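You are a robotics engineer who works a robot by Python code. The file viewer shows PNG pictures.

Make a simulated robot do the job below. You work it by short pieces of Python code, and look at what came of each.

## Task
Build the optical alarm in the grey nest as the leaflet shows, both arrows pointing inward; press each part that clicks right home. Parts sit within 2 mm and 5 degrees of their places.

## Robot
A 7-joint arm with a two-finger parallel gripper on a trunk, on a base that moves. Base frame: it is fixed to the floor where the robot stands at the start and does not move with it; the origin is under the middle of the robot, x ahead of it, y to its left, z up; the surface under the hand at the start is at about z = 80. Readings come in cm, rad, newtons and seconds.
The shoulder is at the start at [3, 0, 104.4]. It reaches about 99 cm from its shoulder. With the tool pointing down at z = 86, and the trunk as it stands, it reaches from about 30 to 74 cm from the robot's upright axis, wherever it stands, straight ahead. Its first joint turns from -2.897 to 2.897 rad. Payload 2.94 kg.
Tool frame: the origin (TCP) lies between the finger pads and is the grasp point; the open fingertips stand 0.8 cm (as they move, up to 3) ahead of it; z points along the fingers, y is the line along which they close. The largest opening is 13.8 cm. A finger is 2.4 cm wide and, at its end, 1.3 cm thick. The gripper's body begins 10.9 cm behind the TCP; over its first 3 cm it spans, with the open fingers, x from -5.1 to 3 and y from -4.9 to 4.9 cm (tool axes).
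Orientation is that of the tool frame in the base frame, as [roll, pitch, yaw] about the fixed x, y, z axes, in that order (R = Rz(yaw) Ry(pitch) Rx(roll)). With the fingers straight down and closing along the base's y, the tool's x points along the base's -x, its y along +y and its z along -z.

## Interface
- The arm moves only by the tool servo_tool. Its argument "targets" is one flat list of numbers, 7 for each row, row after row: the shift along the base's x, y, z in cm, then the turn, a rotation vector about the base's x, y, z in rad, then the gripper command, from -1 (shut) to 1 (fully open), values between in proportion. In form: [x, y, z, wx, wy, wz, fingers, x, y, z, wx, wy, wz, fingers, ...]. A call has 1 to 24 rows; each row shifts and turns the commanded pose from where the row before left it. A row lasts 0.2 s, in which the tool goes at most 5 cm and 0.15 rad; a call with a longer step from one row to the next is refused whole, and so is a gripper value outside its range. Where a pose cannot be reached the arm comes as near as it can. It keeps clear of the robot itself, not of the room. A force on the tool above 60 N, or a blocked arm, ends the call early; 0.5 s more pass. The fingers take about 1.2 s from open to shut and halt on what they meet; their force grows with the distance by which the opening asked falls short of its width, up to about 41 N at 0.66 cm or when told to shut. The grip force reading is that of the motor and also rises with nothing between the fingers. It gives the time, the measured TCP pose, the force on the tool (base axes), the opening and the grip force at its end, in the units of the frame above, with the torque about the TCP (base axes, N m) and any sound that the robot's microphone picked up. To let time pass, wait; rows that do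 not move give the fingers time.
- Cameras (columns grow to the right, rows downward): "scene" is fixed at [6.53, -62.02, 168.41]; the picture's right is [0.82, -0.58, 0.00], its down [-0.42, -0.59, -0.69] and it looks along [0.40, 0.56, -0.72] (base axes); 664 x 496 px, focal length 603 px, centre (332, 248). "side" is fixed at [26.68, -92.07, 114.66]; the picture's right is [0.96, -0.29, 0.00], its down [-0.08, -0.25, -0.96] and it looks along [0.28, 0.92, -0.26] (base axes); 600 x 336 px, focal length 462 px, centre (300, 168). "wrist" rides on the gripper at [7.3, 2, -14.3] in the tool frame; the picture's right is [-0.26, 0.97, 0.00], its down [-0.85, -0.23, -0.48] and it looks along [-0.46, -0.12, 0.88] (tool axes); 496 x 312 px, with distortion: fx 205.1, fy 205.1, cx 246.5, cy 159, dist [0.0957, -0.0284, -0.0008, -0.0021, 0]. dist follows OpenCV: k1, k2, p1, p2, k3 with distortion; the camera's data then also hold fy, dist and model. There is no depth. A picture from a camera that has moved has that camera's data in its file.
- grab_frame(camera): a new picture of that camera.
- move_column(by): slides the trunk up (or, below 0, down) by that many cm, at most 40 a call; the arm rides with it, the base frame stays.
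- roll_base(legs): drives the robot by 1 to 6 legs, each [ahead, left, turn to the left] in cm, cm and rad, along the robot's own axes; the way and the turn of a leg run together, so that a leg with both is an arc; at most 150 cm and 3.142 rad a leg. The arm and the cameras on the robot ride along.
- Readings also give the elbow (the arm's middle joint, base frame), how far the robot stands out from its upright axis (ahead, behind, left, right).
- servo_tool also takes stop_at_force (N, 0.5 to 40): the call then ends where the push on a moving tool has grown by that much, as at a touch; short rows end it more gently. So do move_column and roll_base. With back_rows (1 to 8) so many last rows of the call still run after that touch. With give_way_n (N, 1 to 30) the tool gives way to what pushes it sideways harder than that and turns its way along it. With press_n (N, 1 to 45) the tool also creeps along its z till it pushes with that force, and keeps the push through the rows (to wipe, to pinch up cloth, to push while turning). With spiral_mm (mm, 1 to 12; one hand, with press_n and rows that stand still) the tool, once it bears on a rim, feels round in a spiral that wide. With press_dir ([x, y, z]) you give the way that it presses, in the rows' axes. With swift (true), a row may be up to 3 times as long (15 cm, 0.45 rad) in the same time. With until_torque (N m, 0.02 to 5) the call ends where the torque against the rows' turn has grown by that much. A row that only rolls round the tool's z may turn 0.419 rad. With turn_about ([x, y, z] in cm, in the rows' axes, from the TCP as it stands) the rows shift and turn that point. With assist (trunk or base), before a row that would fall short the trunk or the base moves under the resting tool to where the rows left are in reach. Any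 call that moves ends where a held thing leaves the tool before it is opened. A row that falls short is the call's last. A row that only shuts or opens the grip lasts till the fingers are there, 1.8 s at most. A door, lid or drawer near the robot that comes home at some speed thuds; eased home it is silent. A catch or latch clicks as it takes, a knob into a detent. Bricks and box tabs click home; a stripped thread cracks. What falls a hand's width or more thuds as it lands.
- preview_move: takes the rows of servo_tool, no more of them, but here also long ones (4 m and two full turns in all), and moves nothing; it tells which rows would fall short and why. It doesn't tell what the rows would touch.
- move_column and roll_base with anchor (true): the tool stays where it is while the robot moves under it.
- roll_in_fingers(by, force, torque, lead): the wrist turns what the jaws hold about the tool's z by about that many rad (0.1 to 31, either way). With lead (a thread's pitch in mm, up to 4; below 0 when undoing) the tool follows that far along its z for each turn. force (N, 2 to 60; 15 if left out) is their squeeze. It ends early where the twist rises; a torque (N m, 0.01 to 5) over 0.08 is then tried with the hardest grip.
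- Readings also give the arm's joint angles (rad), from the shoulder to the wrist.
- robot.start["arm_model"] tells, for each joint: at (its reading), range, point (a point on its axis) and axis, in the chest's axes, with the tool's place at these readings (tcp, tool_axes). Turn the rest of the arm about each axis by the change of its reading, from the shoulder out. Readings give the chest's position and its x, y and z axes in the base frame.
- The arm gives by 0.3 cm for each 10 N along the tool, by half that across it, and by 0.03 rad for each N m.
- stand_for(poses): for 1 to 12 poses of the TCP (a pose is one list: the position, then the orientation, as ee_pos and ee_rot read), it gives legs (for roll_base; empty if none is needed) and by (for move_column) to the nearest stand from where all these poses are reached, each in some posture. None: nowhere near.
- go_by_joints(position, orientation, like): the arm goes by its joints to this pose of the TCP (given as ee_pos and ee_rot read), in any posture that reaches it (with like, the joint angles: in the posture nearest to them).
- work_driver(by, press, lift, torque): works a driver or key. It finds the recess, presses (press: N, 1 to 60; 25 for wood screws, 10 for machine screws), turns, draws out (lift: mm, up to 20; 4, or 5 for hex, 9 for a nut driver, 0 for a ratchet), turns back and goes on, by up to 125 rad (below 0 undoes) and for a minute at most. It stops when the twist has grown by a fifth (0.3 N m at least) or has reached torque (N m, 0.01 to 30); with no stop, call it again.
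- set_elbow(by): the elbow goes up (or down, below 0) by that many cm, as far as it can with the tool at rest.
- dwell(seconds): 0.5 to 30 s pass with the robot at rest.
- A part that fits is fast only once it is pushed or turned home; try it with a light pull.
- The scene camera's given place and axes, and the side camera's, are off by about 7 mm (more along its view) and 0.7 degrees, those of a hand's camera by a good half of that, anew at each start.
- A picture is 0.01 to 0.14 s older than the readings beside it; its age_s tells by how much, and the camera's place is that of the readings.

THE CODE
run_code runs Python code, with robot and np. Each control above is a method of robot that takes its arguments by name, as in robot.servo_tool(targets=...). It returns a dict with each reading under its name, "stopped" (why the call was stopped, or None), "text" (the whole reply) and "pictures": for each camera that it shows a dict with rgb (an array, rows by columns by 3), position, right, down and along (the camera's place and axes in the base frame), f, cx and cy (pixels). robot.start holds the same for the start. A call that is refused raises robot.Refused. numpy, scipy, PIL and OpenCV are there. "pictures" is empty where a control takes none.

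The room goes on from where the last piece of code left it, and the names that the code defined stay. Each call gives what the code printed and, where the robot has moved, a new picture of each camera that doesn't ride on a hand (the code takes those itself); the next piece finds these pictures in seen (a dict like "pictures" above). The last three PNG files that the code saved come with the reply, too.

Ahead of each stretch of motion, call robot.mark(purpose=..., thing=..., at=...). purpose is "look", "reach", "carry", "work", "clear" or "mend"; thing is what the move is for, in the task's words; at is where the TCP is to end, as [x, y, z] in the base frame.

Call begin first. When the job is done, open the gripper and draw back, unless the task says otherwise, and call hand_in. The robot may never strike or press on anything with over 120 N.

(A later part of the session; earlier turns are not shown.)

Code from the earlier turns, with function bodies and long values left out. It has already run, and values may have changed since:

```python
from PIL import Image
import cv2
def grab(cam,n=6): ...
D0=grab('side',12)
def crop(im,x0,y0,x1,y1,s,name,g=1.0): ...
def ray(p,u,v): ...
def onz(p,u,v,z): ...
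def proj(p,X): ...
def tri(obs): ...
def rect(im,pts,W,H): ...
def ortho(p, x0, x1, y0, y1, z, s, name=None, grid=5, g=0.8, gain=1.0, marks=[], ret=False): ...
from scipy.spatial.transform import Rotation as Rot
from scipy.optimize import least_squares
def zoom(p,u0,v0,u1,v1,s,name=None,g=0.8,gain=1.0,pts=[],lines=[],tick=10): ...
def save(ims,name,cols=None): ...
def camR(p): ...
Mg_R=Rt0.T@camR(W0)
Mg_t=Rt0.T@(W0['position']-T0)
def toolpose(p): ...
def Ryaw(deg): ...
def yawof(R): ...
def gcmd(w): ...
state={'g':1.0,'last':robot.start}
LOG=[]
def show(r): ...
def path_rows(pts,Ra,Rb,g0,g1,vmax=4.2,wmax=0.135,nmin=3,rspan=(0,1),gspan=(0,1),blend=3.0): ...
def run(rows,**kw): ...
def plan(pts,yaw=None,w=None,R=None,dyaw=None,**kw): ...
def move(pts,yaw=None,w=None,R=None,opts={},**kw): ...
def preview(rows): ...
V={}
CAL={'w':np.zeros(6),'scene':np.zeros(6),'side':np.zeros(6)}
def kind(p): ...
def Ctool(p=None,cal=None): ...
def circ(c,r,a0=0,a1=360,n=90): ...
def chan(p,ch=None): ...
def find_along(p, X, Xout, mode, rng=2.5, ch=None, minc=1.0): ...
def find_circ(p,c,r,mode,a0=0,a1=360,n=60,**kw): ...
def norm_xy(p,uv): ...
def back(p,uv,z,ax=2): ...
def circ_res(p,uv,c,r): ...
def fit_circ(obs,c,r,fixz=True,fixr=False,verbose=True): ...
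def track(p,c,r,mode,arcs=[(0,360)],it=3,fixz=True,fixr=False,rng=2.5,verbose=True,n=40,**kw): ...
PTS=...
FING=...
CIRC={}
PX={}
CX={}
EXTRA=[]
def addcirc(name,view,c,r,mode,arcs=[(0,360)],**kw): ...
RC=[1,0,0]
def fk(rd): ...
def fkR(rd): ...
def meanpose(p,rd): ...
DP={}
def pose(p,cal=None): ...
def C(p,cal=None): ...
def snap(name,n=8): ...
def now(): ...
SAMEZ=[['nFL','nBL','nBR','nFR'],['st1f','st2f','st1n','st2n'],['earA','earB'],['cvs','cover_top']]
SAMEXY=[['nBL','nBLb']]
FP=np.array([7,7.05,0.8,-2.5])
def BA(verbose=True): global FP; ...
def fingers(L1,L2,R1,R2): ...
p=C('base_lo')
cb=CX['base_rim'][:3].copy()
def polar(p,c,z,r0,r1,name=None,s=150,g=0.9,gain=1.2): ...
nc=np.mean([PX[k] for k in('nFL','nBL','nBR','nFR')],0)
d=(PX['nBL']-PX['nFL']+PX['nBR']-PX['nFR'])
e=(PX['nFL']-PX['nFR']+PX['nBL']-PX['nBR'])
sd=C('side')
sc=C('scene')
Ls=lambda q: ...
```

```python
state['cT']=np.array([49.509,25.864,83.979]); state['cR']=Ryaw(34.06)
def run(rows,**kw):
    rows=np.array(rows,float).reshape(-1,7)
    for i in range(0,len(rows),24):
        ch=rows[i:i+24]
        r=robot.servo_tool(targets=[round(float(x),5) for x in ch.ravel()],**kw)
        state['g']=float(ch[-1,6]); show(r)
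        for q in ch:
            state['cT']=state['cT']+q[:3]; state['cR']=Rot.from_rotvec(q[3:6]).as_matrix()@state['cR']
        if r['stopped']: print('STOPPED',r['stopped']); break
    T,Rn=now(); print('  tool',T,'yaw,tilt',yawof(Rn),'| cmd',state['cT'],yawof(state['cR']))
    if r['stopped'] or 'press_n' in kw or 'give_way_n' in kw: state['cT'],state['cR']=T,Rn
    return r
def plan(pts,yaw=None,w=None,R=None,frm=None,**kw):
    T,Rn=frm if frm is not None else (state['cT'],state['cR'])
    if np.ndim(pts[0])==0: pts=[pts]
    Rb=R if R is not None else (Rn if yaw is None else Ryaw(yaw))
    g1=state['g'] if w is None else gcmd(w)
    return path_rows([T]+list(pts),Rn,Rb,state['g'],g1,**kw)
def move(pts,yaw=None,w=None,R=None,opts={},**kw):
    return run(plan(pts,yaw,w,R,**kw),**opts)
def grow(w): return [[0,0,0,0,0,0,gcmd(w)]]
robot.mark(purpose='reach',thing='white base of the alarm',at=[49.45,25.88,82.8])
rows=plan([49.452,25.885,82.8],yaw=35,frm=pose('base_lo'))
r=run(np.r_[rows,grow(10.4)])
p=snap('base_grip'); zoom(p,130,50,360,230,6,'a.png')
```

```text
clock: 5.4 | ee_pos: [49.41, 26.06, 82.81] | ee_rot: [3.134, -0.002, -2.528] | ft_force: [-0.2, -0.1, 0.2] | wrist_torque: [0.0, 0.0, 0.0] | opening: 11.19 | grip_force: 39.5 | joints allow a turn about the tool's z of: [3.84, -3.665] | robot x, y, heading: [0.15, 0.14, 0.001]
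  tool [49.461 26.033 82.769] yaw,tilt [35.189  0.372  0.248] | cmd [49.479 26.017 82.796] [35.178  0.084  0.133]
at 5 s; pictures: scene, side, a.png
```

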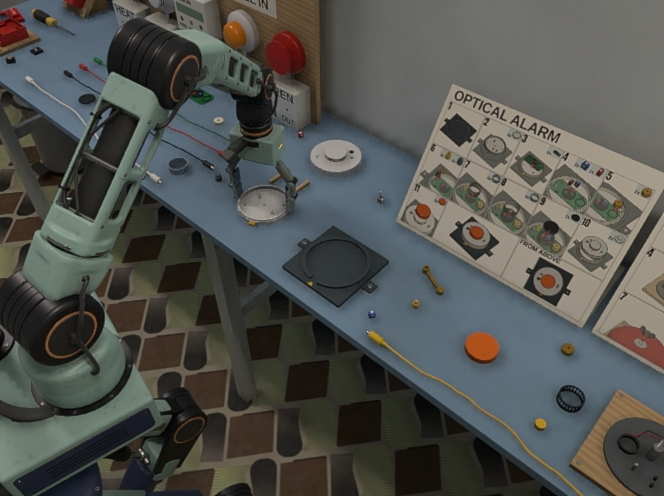

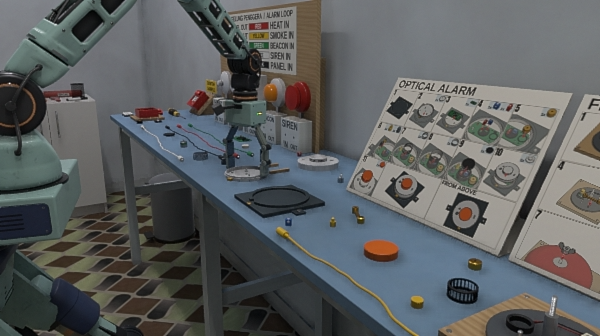

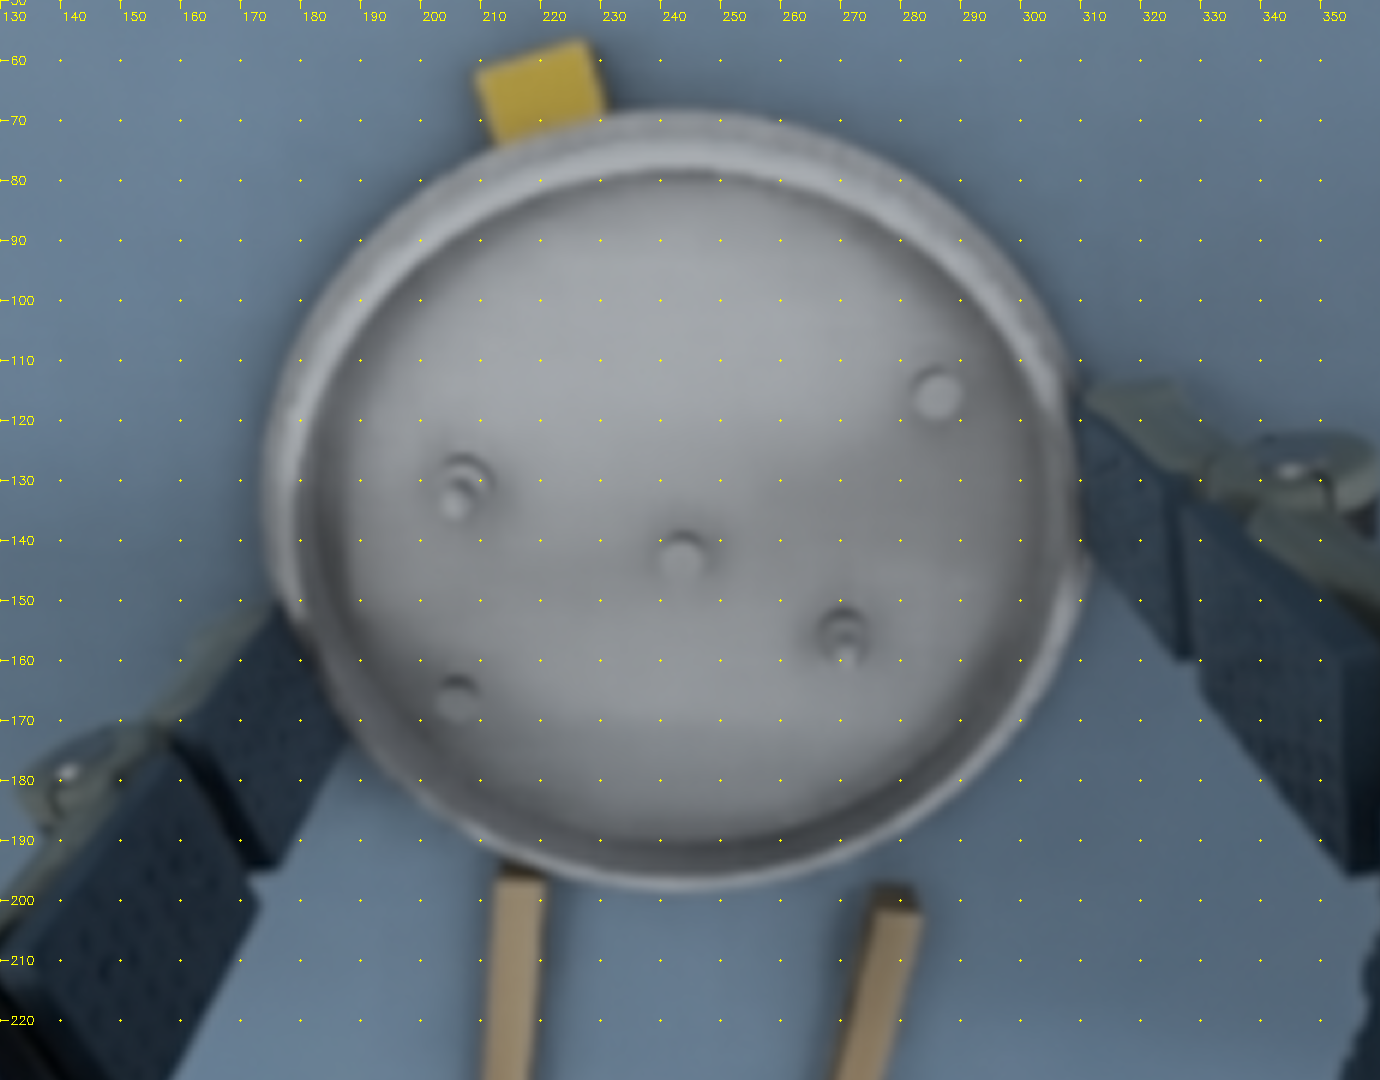

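```python
robot.mark(purpose='carry',thing='white base into the grey nest',at=[52.07,2.55,83.6])
T=state['cT']
r=move([[T[0],T[1],87.5],[52.07,2.55,87.5],[52.07,2.55,85.2]],yaw=13.15)
p=snap('base_over'); zoom(p,0,0,496,312,3,'a.png',tick=20)
zoom(p,120,15,370,215,6,'b.png',g=0.7)
```

```text
clock: 7.8 | ee_pos: [52.09, 2.51, 85.24] | ee_rot: [-3.139, 0.001, -2.912] | ft_force: [-0.1, 0.7, 0.0] | wrist_torque: [0.01, 0.01, 0.01] | opening: 11.19 | grip_force: 39.8 | joints allow a turn about the tool's z of: [4.014, -3.665] | robot x, y, heading: [0.15, 0.14, 0.001]
  tool [52.162  2.444 85.208] yaw,tilt [13.108 -0.112 -0.202] | cmd [52.07  2.55 85.2 ] [13.15  0.   -0.  ]
at 8 s; pictures: scene, side, a.png, b.png
```

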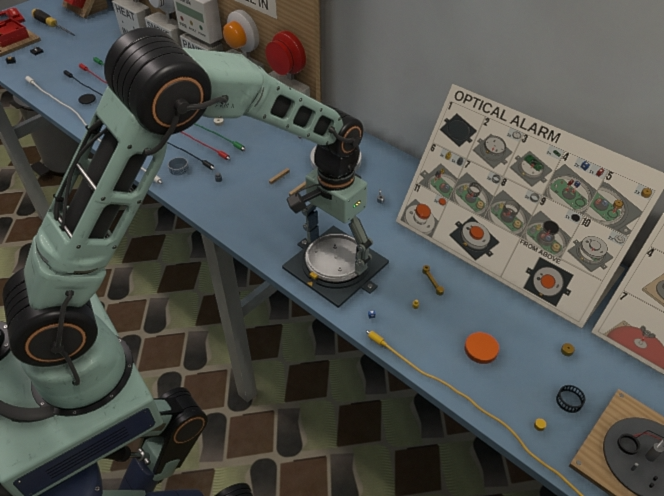

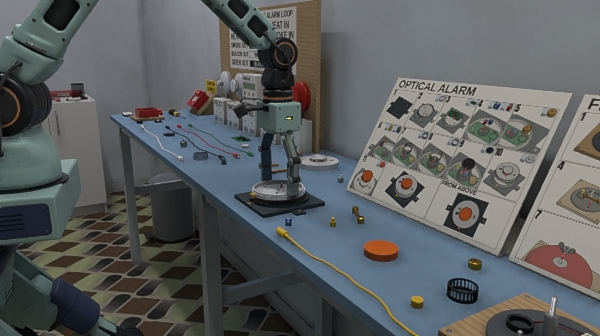

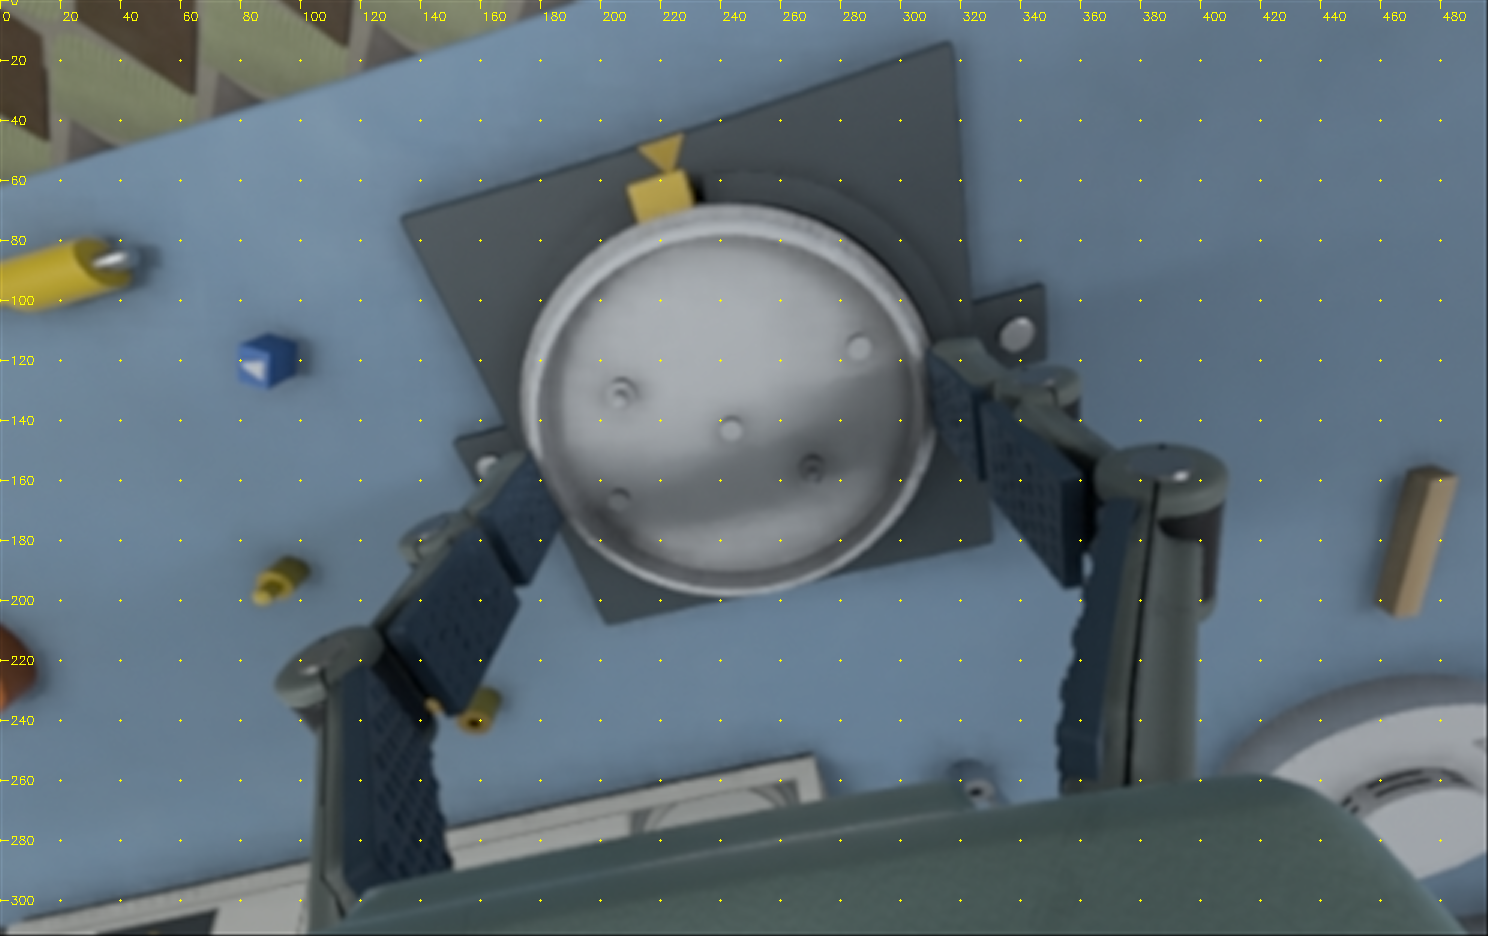

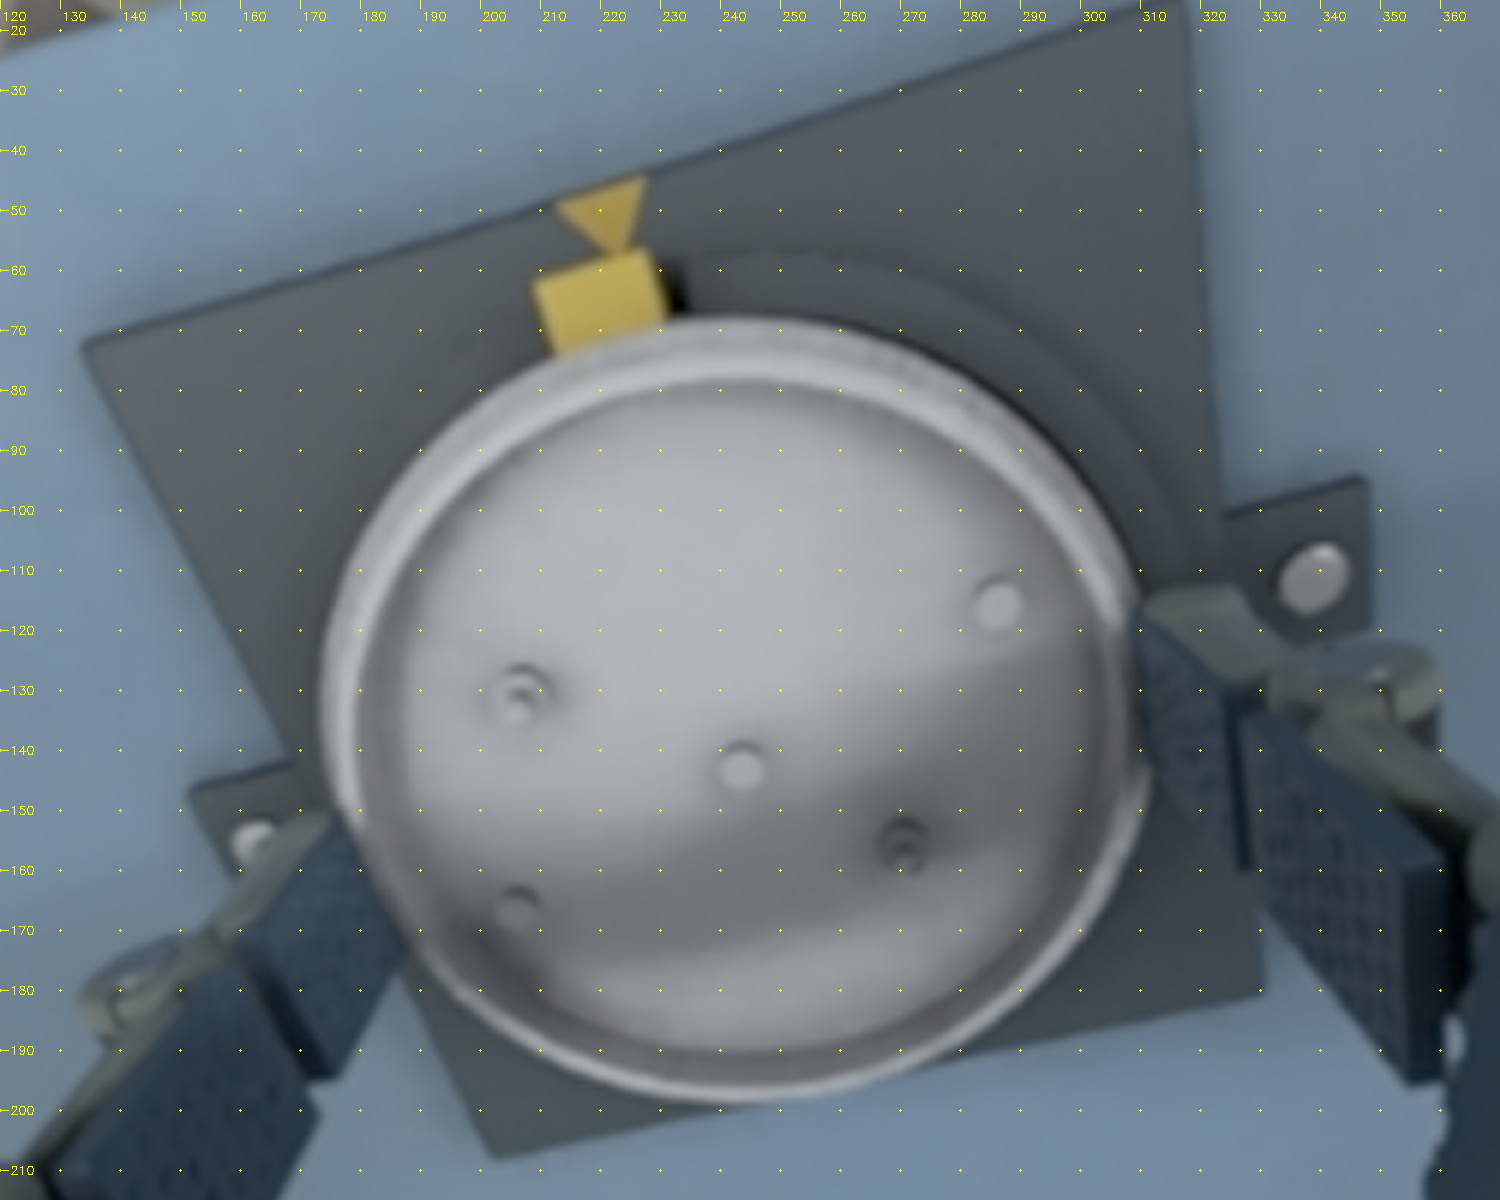

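```python
def patches(view,pts,name,h=10,s=15,cols=4,g=0.6):
    p=V[view] if isinstance(view,str) else view
    save([zoom(p,round(u)-h,round(v)-h,round(u)+h,round(v)+h,s,g=g,tick=5,pts=[(u,v)]) for u,v in pts],name,cols)
q=C('base_over')
ks=['nFL','nBL','nBR','nFR','scrL','earA','st1f','st1n','lfBL']
uv=[proj(q,PX[k]) for k in ks]; print(dict(zip(ks,uv)))
patches('base_over',uv,'a.png',cols=5)
ortho(q,48,54,-14,-8,81.4,100,'b.png',grid=1)
```

```text
{'nFL': array([316.277,  13.471]), 'nBL': array([330.23 , 180.237]), 'nBR': array([201.184, 207.712]), 'nFR': array([132.334,  72.911]), 'scrL': array([338.051, 110.928]), 'earA': array([347.51 ,  94.378]), 'st1f': array([467.523, 204.863]), 'st1n': array([480.817, 158.274]), 'lfBL': array([270.115, 252.217])}
at 8 s; pictures: a.png, b.png
```

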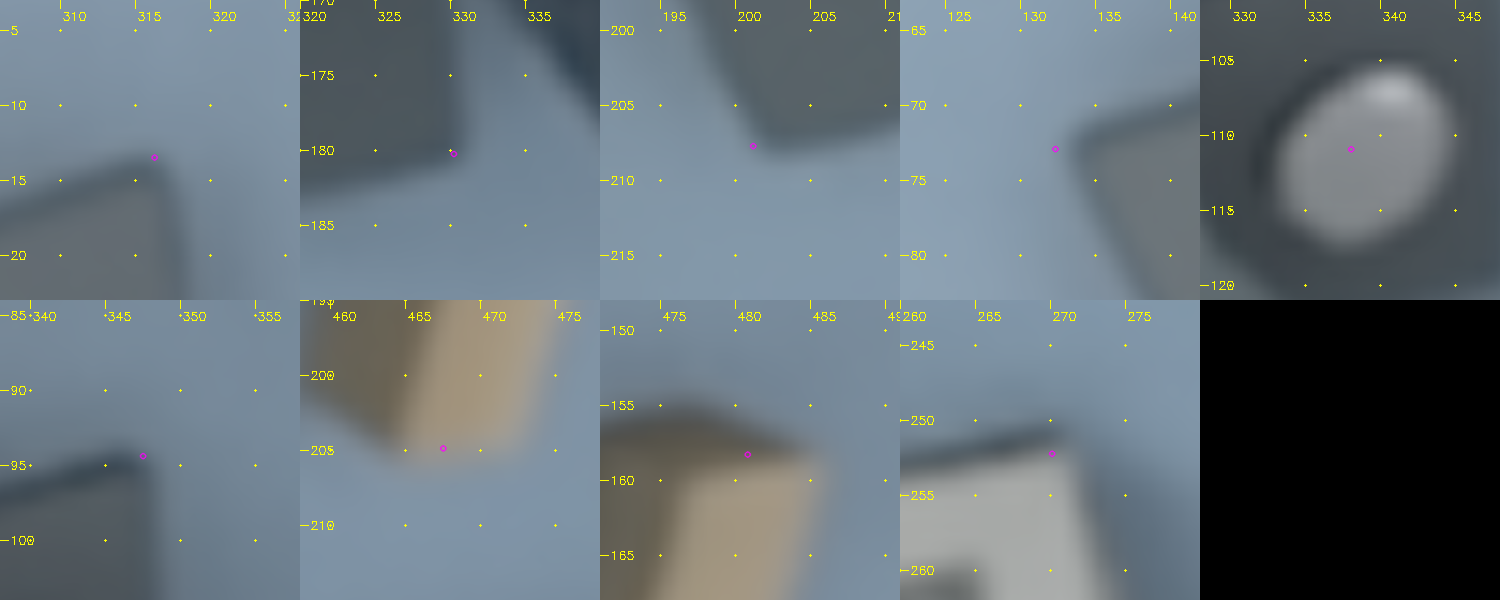

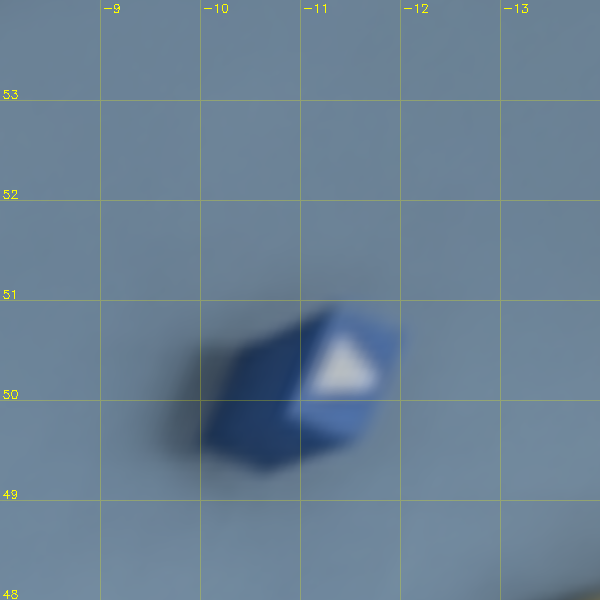

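```python
for k,uv in {'nFL':(317.2,13.7),'nBL':(330.9,180.8),'nBR':(201.9,208.5),'nFR':(133.1,73.0),'scrL':(339.0,111.6),'earA':(348.2,95.2),'st1f':(468.4,205.9),'st1n':(481.5,158.8),'lfBL':(271.2,252.2)}.items(): PTS[k]['base_over']=uv
addcirc('nest_out','scene',[52.1,2.53,81.1],6.7,'valley',[(160,182),(205,300)],n=60,fixr=True)
addcirc('nest_out','base_hi',[52.1,2.53,81.1],6.7,'valley',[(55,160)],n=60,fixr=True)
addcirc('nest_out','start',[52.1,2.53,81.1],6.7,'valley',[(80,180)],n=60,fixr=True)
addcirc('nest_out','base_over',[52.1,2.53,81.1],6.7,'valley',[(125,180)],n=60,fixr=True,minc=0.3)
addcirc('nest_in','scene',[52.1,2.53,81.1],6.0,'valley',[(-20,120)],n=60,fixr=True)
addcirc('nest_in','base_hi',[52.1,2.53,81.1],6.0,'valley',[(-24,30)],n=60,fixr=True)
addcirc('nest_in','start',[52.1,2.53,81.1],6.0,'valley',[(-35,20)],n=60,fixr=True)
SAMEZ.append(['nest_out','nest_in']); SAMEXY.append(['nest_out','nest_in'])
BA()
nc=np.mean([PX[k] for k in('nFL','nBL','nBR','nFR')],0); print(nc)
d=(PX['nBL']-PX['nFL']+PX['nBR']-PX['nFR']); e=(PX['nFL']-PX['nFR']+PX['nBL']-PX['nBR'])
print(np.degrees(np.arctan2(d[1],d[0])),np.degrees(np.arctan2(e[1],e[0]))-90,np.linalg.norm(d)/2,np.linalg.norm(e)/2)
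q=C('base_over')
hb,rr,uv=track(q,[52.15,2.45,83.7],5.474,'ridge',ch=RC,fixz=False,fixr=True)
track(Ctool('base_over'),[0,0,1.5],5.474,'ridge',ch=RC,fixz=False,fixr=True)
track(Ctool('base_grip'),[0,0,1.5],5.474,'ridge',ch=RC,fixz=False,fixr=True)
tb=back(q,[(208.6,62.2),(227.6,56.2)],hb[2]-0.7); print(tb,np.degrees(np.arctan2(*(tb-hb).T[[1,0]])))
tr=back(q,[(212.0,49.0),(228.2,44.0)],80.95); print(tr,np.degrees(np.arctan2(*(tr-CX['nest_out'][:3]).T[[1,0]])))
print(pose('base_over')[0],yawof(pose('base_over')[1]))
```

```text
circle [52.202  2.612 81.1  ] r 6.700 n 20 rms 0.22
  circle [52.182  2.587 81.1  ] r 6.700 n 17 rms 0.36
  circle [52.185  2.613 81.1  ] r 6.700 n 16 rms 0.09
  circle [52.107  2.843 81.1  ] r 6.700 n 9 rms 0.16
  circle [52.255  2.629 81.1  ] r 6.000 n 23 rms 0.07
  circle [52.209  2.47  81.1  ] r 6.000 n 9 rms 0.04
  circle [52.258  2.507 81.1  ] r 6.000 n 9 rms 0.06
fing [ 7.01   7.116  0.798 -2.508] [ 0.1 -0.1 -0.1 -0.   0.3  0.4 -0.2 -0.4  0.2  0.3 -0.1 -0.2  0.   0.5 -0.1 -0.6]
nFL [42.978  8.055 80.948] [-0.6  0.3 -0.  -0.2 -0.  -0.1  0.1 -0. ]
nBL [57.687 11.541 80.947] [ 0.   0.5 -0.3 -0.  -0.   0.2  0.3  0.2  0.3  0.2  0.3 -0. ]
nBR [61.033 -2.924 80.95 ] [ 0.  -0.1  0.2 -0.2  0.2  0.3  0.1 -0.3]
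nFR [46.401 -6.354 80.949] [ 0.  -0.2  0.4  0.1 -0.1 -0.   0.1 -0. ]
scrL [50.197 11.099 80.737] [ 0.2  0.2 -0.   0.1  0.1  0.2 -0.  -0.   0.1 -0.1]
st1f [61.467 26.706 80.881] [ 0.1  0.   0.1 -0.   0.4 -0.1 -0.   0.1 -0.1 -0.3]
st2f [59.996 32.923 80.882] [ 0.5 -0.3  0.1  0.1  0.3 -0.2 -0.3 -0.3]
st2n [54.072 31.526 80.88 ] [-0.1  0.7  0.  -0.1 -0.5 -0.1 -0.  -0. ]
cvs [73.596 26.889 81.791] [ 0.   0.1  0.1 -0.2  0.2  0.1]
lfTL [ 84.      9.147 106.491] [ 0. -0. -0.  0.]
lfBR [ 79.798 -35.254  80.4  ] [-0.  0.  0. -0.]
lfBL [69.478  5.326 80.615] [ 0.   0.8 -0.2 -0.3  0.3  0.  -0.2  0.3]
st1n [55.571 25.316 80.879] [ 0.1 -0.2 -0.1  0.  -0.2  0.4  0.1  0.1]
earA [48.868 11.756 80.395] [ 0.1  0.1 -0.2  0.1 -0.  -0.1]
earB [51.112 12.289 80.395] [ 0.   0.1 -0.  -0.2]
nBLb [57.69  11.544 80.096] [-0.1  0.1 -0.  -0.7]
base_rim [49.448 25.896 81.309  5.459] ['start 0.24', 'base_hi 0.11', 'scene 0.26', 'base_lo 0.20']
cover_top [71.064 29.771 81.79   6.009] ['start 0.09', 'base_hi 0.17', 'scene 0.14']
mesh_top [39.424 48.274 81.785  2.19 ] ['start 0.11', 'base_hi 0.08', 'scene 0.17']
nest_out [52.167  2.668 81.401  6.812] ['scene 0.07', 'base_hi 0.15', 'start 0.10', 'base_over 0.23']
nest_in [52.169  2.668 81.393  5.893] ['scene 0.19', 'base_hi 0.19', 'start 0.10']
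base_hi [-0.001  0.072  0.018] [ 0.291  0.582 -0.852] [49.481 25.548 91.099]
base_lo [-0.017  0.008  0.022] [-0.022 -0.057  0.562] [49.489 25.746 84.007]
base_over [-0.019 -0.034 -0.017] [ 0.068 -0.012  0.515] [52.143  2.411 85.191]
start [ 0.039 -0.035 -0.026] [-0.48  -0.202 -0.213] [ 38.602  24.157 107.801]
{'w': array([ 0.066, -0.176,  0.076, -0.   ,  0.004,  0.002]), 'scene': array([-0.02 , -0.266, -1.022, -0.004, -0.006, -0.004]), 'side': array([ 0.18 ,  0.179,  0.048,  0.001,  0.012, -0.   ])} sd [0.03  0.04  0.126 0.002 0.002 0.001] mount [  7.254   2.105 -14.291]
[52.025  2.579 80.948]
13.264019443224068 13.195080511335433 15.072707832489709 14.82841262103917
  circle [52.012  2.366 83.617] r 5.474 n 37 rms 0.41
  circle [ 0.14  -0.005  1.579] r 5.474 n 36 rms 0.35
  circle [ 0.134 -0.007  1.6  ] r 5.474 n 39 rms 0.33
[[45.592  0.132 82.917]
 [45.255  1.525 82.917]] [-160.818 -172.911]
[[44.821  0.198 80.95 ]
 [44.528  1.486 80.95 ]] [-161.414 -171.202]
[52.143  2.411 85.191] [13.137 -0.113 -0.198]
at 8 s; pictures: none, as the robot has not moved
```

```python
robot.mark(purpose='carry',thing='white base into the grey nest',at=[52.29,2.66,83.6])
r=move([[52.29,2.66,84.6],[52.29,2.66,83.4]],yaw=13.25,vmax=0.3,blend=0.2,opts=dict(stop_at_force=5))
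p=snap('base_in'); zoom(p,120,5,370,215,6,'b.png',g=0.7)
```

```text
clock: 10.0 | ee_pos: [52.25, 2.77, 83.86] | ee_rot: [3.139, 0.001, -2.91] | ft_force: [-0.2, 0.4, -0.8] | wrist_torque: [0.0, 0.03, -0.04] | opening: 11.19 | grip_force: 40.3 | joints allow a turn about the tool's z of: [4.014, -3.665] | robot x, y, heading: [0.15, 0.14, 0.001] | stopped in row 8: the force on the tool changed by as much as was asked; the commanded pose now lies on the row's line, as far along as the tool got
STOPPED stopped in row 8: the force on the tool changed by as much as was asked; the commanded pose now lies on the row's line, as far along as the tool got
  tool [52.235  2.755 83.832] yaw,tilt [13.225  0.039  0.15 ] | cmd [52.29  2.66 83.4 ] [13.25  0.   -0.  ]
at 10 s; pictures: scene, side, b.png
```

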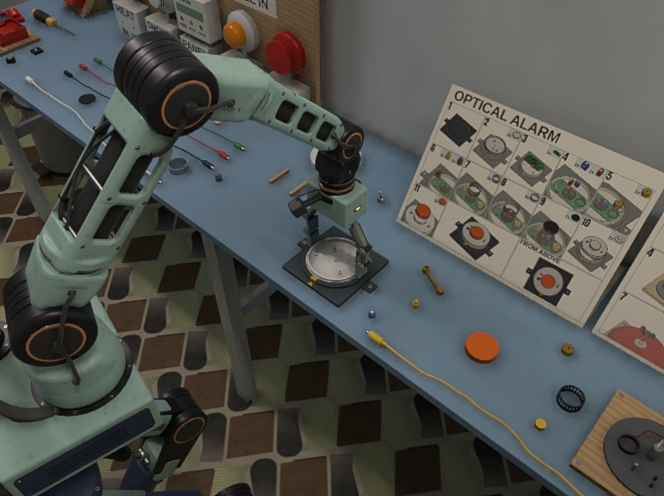

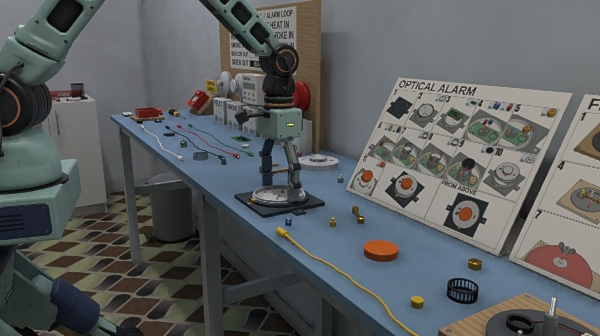

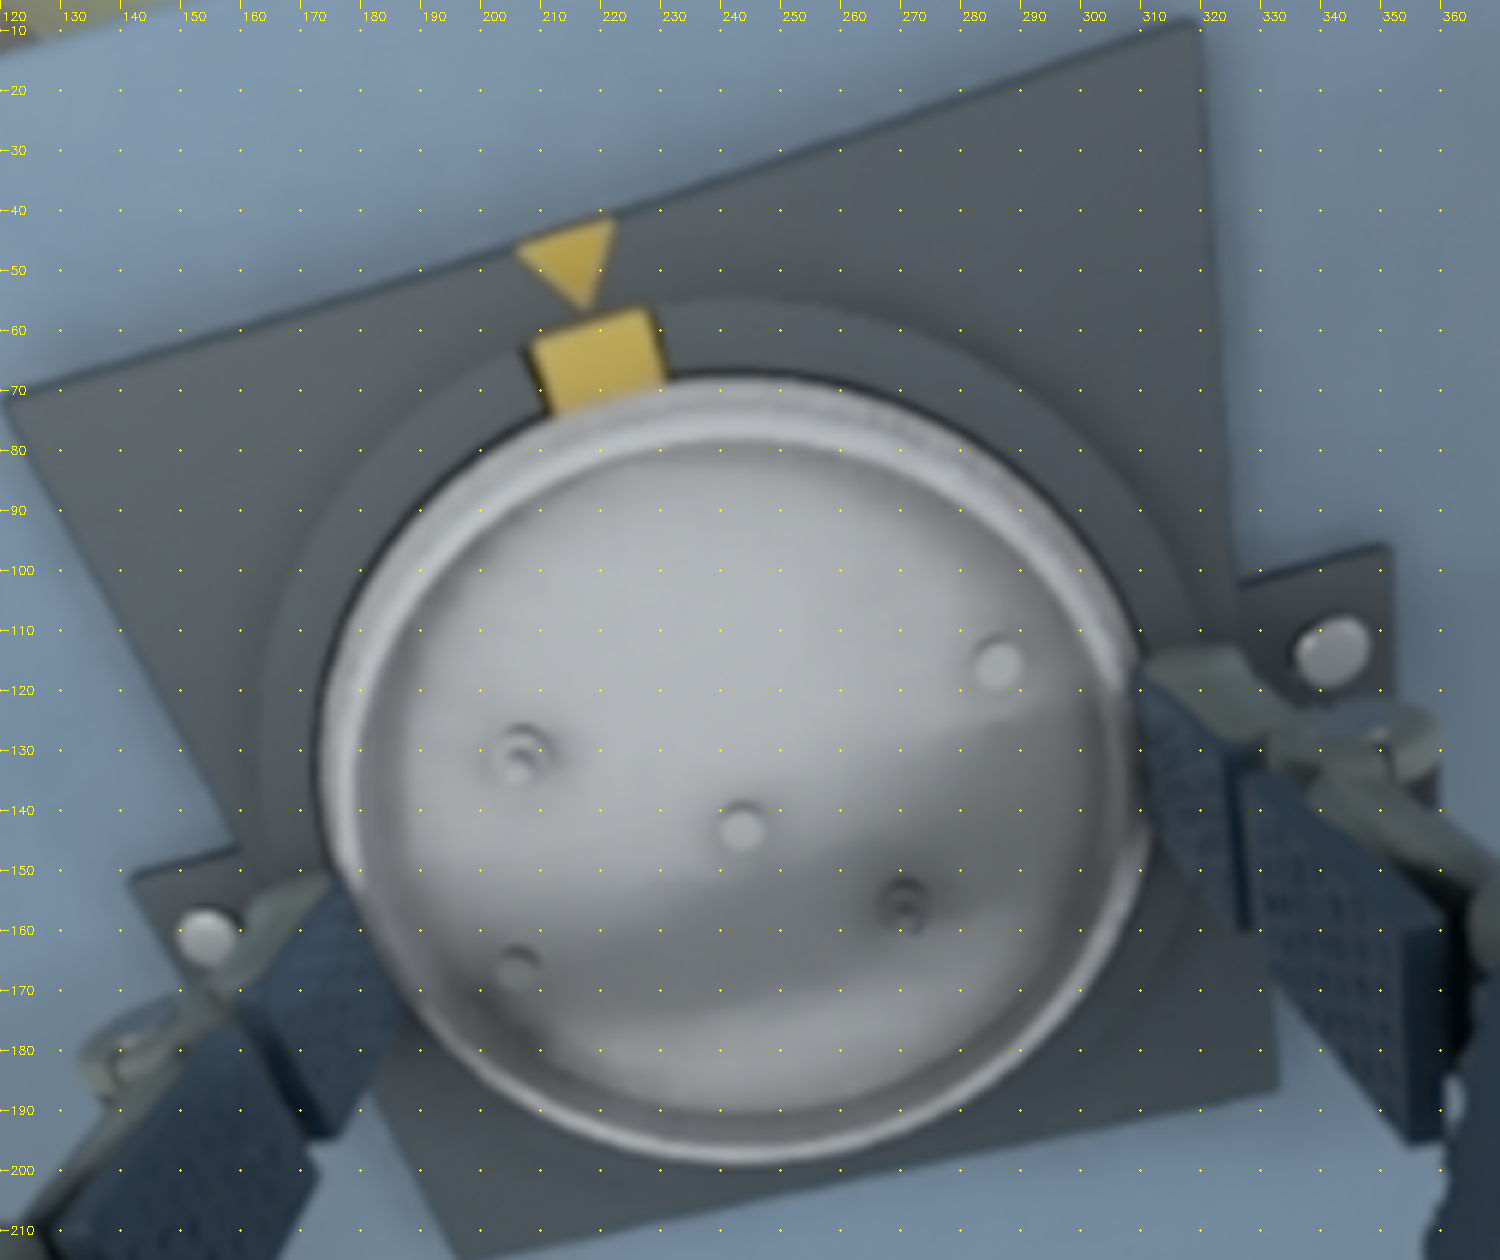

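```python
robot.mark(purpose='work',thing='press the white base home in the nest',at=[52.25,2.7,83.6])
g=state['g']
r=run([[0,-0.02,-0.15,0,0,0,g]]*2+[[0,0,-0.15,0,0,0,g]]*2+[[0,0,0,0,0,0,g]]*2,stop_at_force=20)
p=snap('base_in2'); zoom(p,110,5,370,225,5.5,'b.png',g=0.7)
```

```text
clock: 11.3 | ee_pos: [52.25, 2.76, 83.82] | ee_rot: [3.137, 0.0, -2.911] | ft_force: [-0.2, 1.3, 12.9] | mean force: [-0.26, 1.33, 12.63] | wrist_torque: [0.13, 0.2, 0.0] | opening: 11.19 | grip_force: 40.1 | joints allow a turn about the tool's z of: [4.014, -3.665] | robot x, y, heading: [0.15, 0.14, 0.001]
  tool [52.255  2.725 83.759] yaw,tilt [13.18   0.1    0.344] | cmd [52.235  2.715 83.232] [13.225  0.039  0.15 ]
at 11 s; pictures: scene, side, b.png
```

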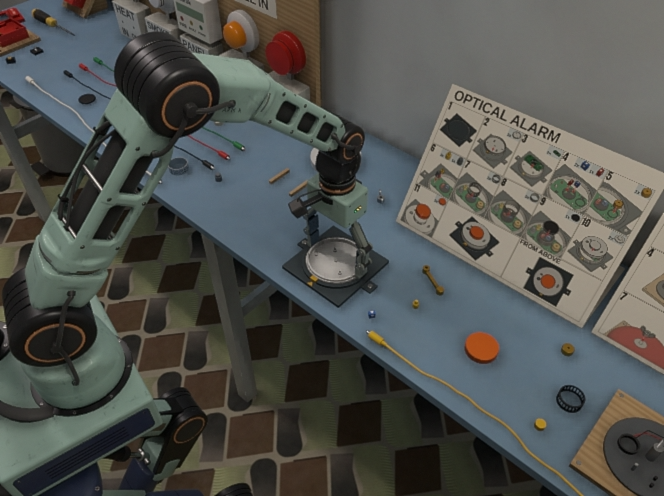

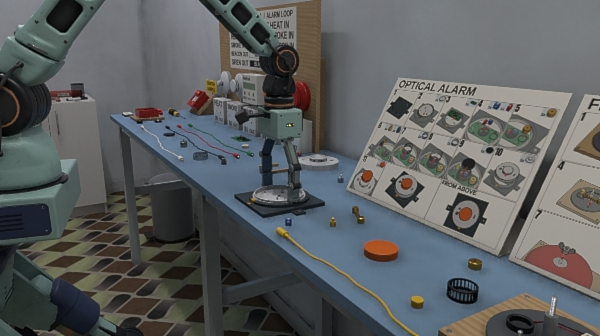

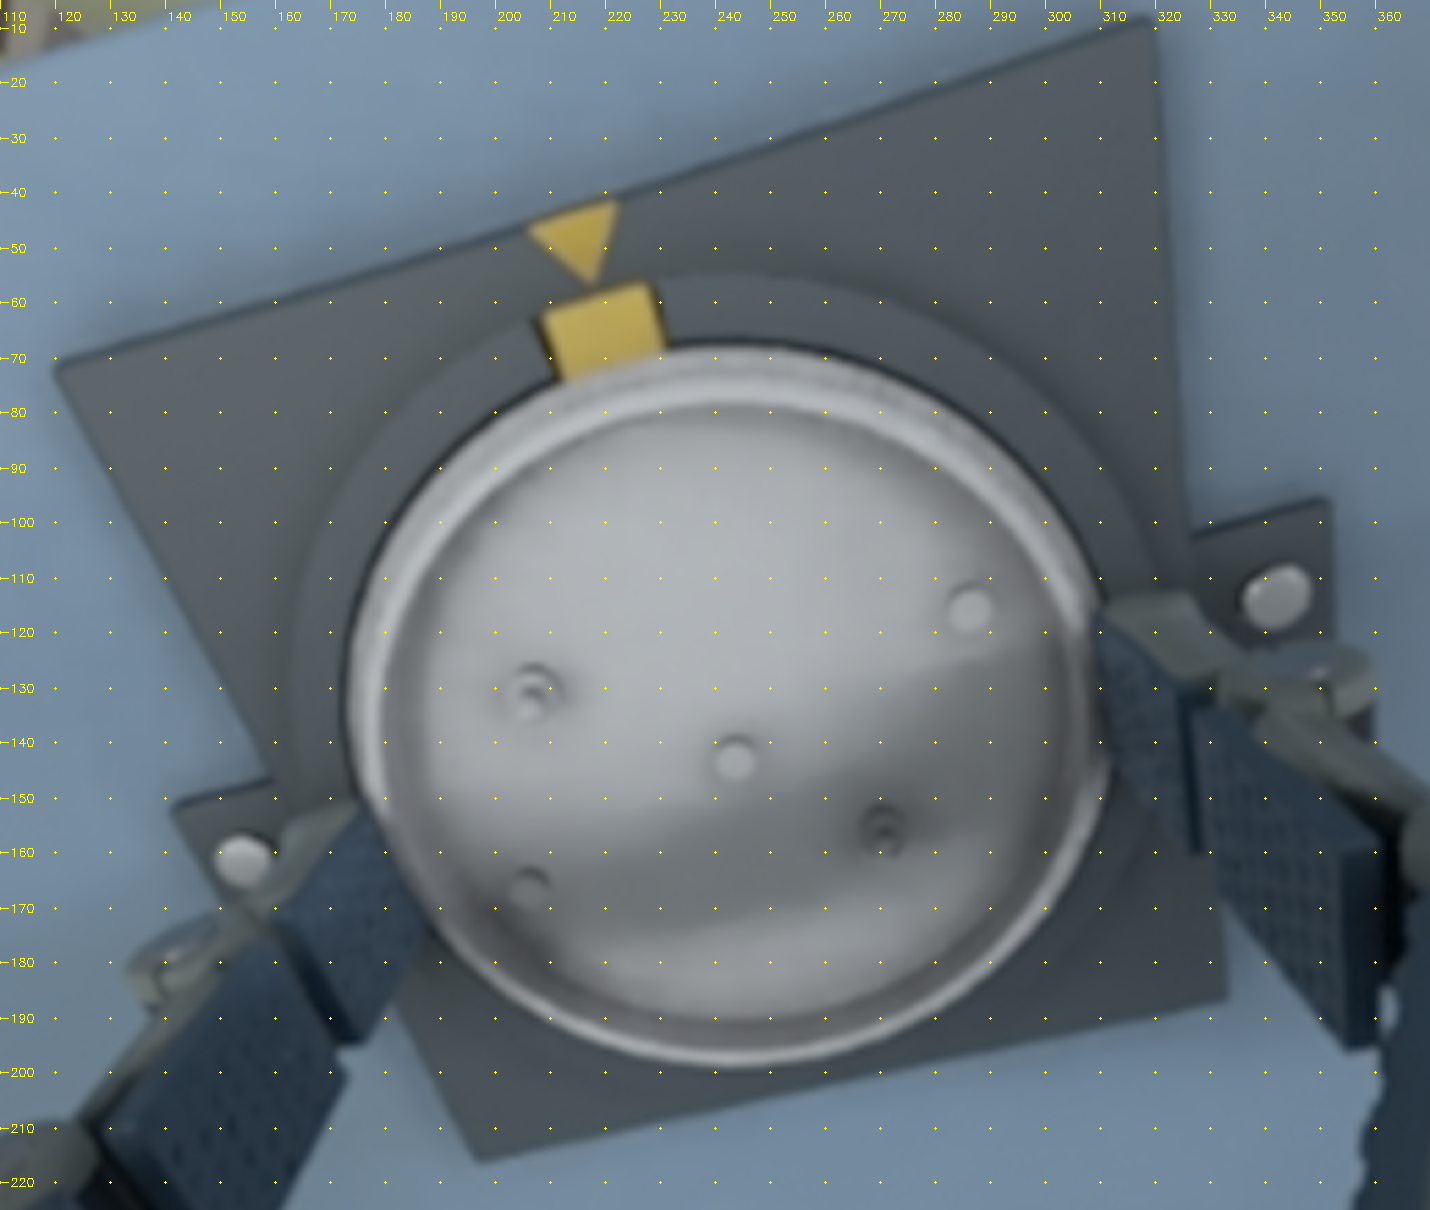

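```python
S2=grab('scene',10); D2=grab('side',10)
sd=C(D2); sc=C(S2)
cn=np.array([52.17,2.63])
Ls=lambda q:[proj(q,circ([cn[0],cn[1],z],r,150,350)) for z,r in((82.2,5.6),(81.4,6.75),(80.95,6.75))]
save([zoom(D0,228,178,330,220,14,g=0.7),zoom(sd,228,178,330,220,14,g=0.7)],'a.png',1)
save([zoom(sc,278,220,392,310,10,g=0.7)],'b.png',1)
q=C('base_in2')
patches('base_in2',[proj(q,PX[k]) for k in ['nFL','nBL','nBR','nFR','scrL','earA']],'c.png',cols=3)
```

```text
at 11 s; pictures: a.png, b.png, c.png
```

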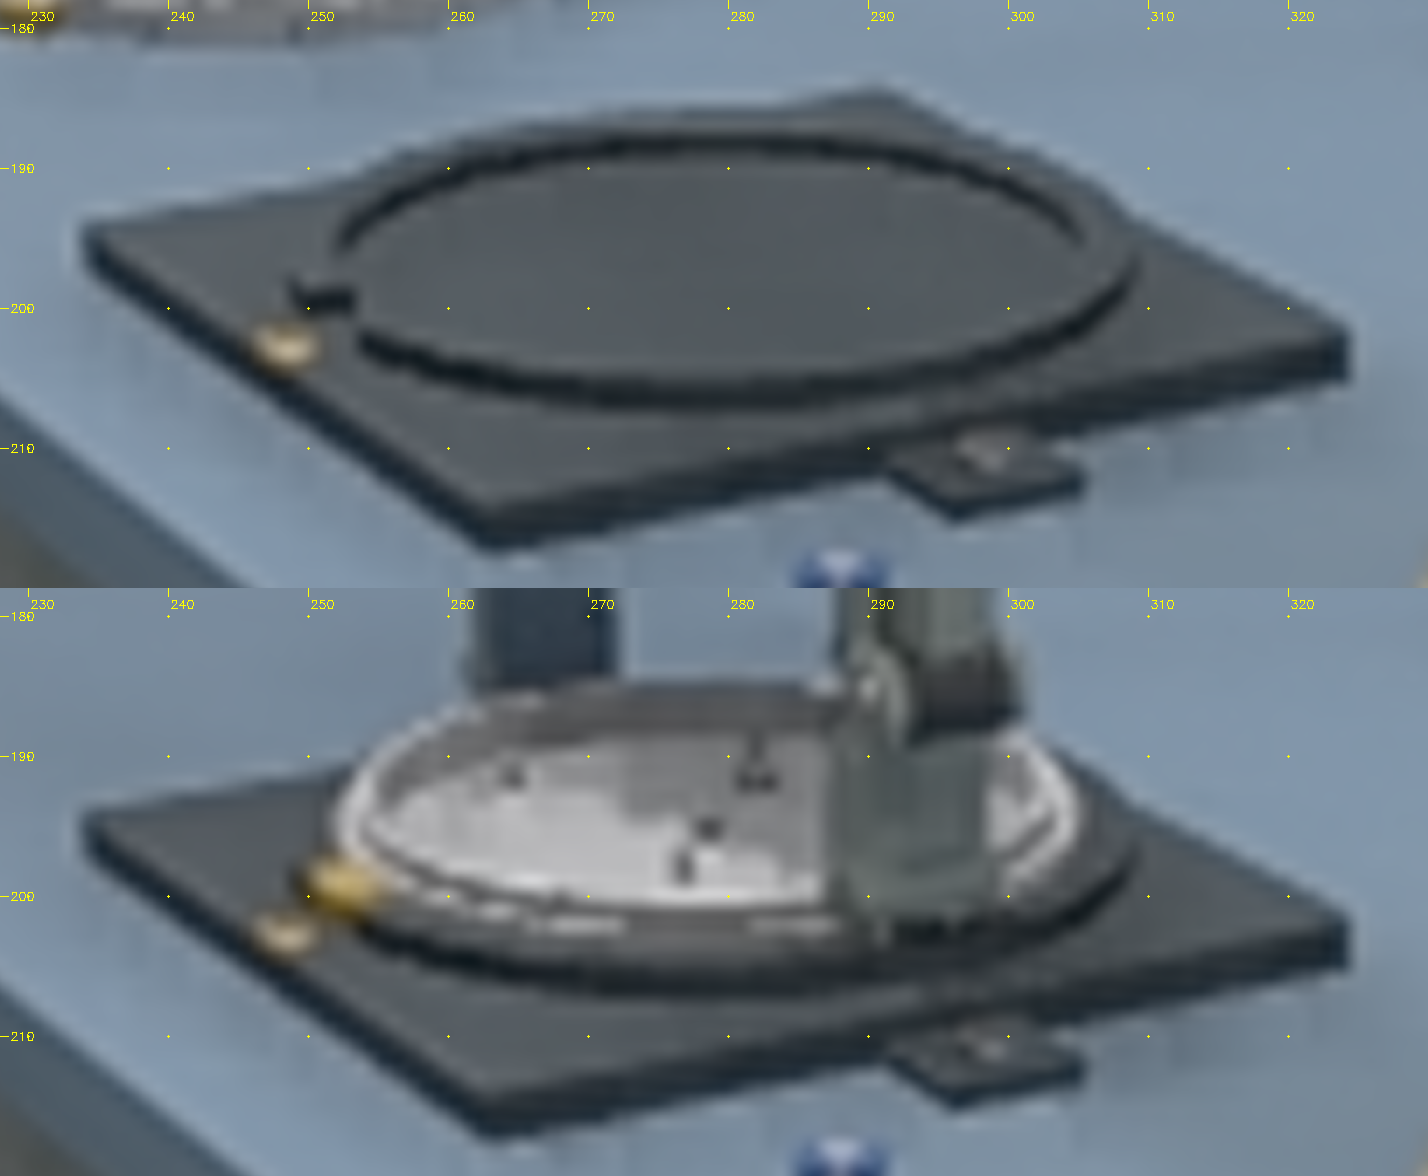

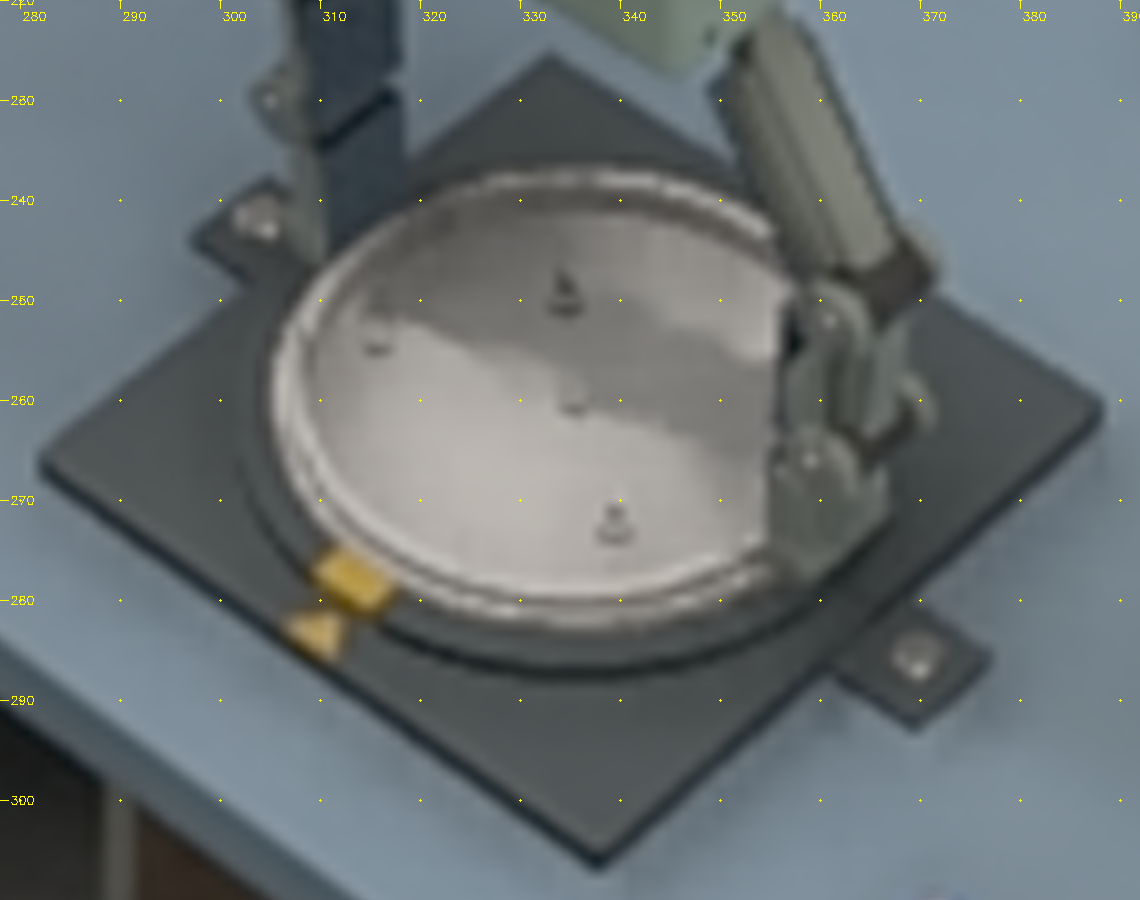

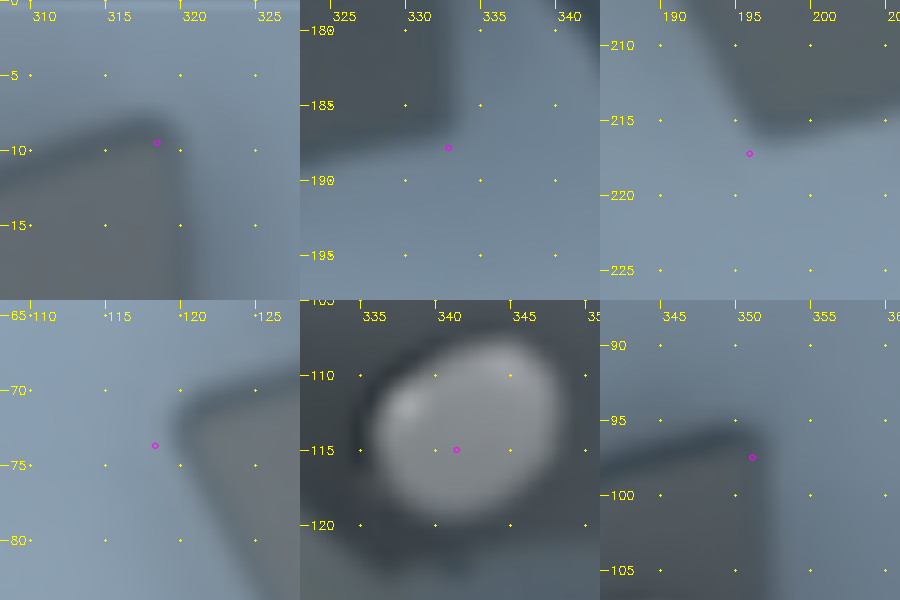

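```python
for k,uv in {'nFL':(319.6,8.5),'nBL':(333.3,186.7),'nBR':(196.5,216.4),'nFR':(119.4,72.6),'scrL':(342.2,113.5),'earA':(351.9,96.3)}.items(): PTS[k]['base_in2']=uv
PTS['scrR']={'base_in2':(154.5,161.3),'scene':(369.8,285.6)}; SAMEZ.append(['scrL','scrR'])
BA(False); print(pose('base_in2')[0])
sc=C(S2); sd=C(D2)
save([ortho(sc,48,70,62,84,80.2,32,grid=2),ortho(C('base_hi'),48,70,62,84,80.2,32,grid=2)],'a.png')
save([zoom(sc,175,78,220,112,18),zoom(sd,222,122,267,156,18)],'b.png')
save([ortho(C(v),66,73,39,46,81.4,70,grid=1) for v in('scene','start','base_hi')],'c.png')
def pp(x,y,z,yaw): return [x,y,z]+list(Rot.from_matrix(Ryaw(yaw)).as_euler('xyz'))
print(robot.stand_for(poses=[pp(57,72.5,83,-90),pp(52,2.6,84,-77),pp(50.3,-11.4,83.5,67),pp(69,42,83.5,0)])['text'])
```

```text
{'w': array([ 0.061, -0.168,  0.087,  0.   ,  0.005,  0.003]), 'scene': array([-0.045, -0.253, -0.954, -0.004, -0.006, -0.003]), 'side': array([0.134, 0.223, 0.131, 0.001, 0.013, 0.   ])} sd [0.029 0.039 0.126 0.002 0.001 0.001] mount [  7.243   2.097 -14.285]
[52.305  2.683 83.801]
legs: [[7.5, 22.5, 0.0], [0.0, 0.0, 0.524]]
by: 0.0
at 11 s; pictures: scene, side, a.png, b.png, c.png
```

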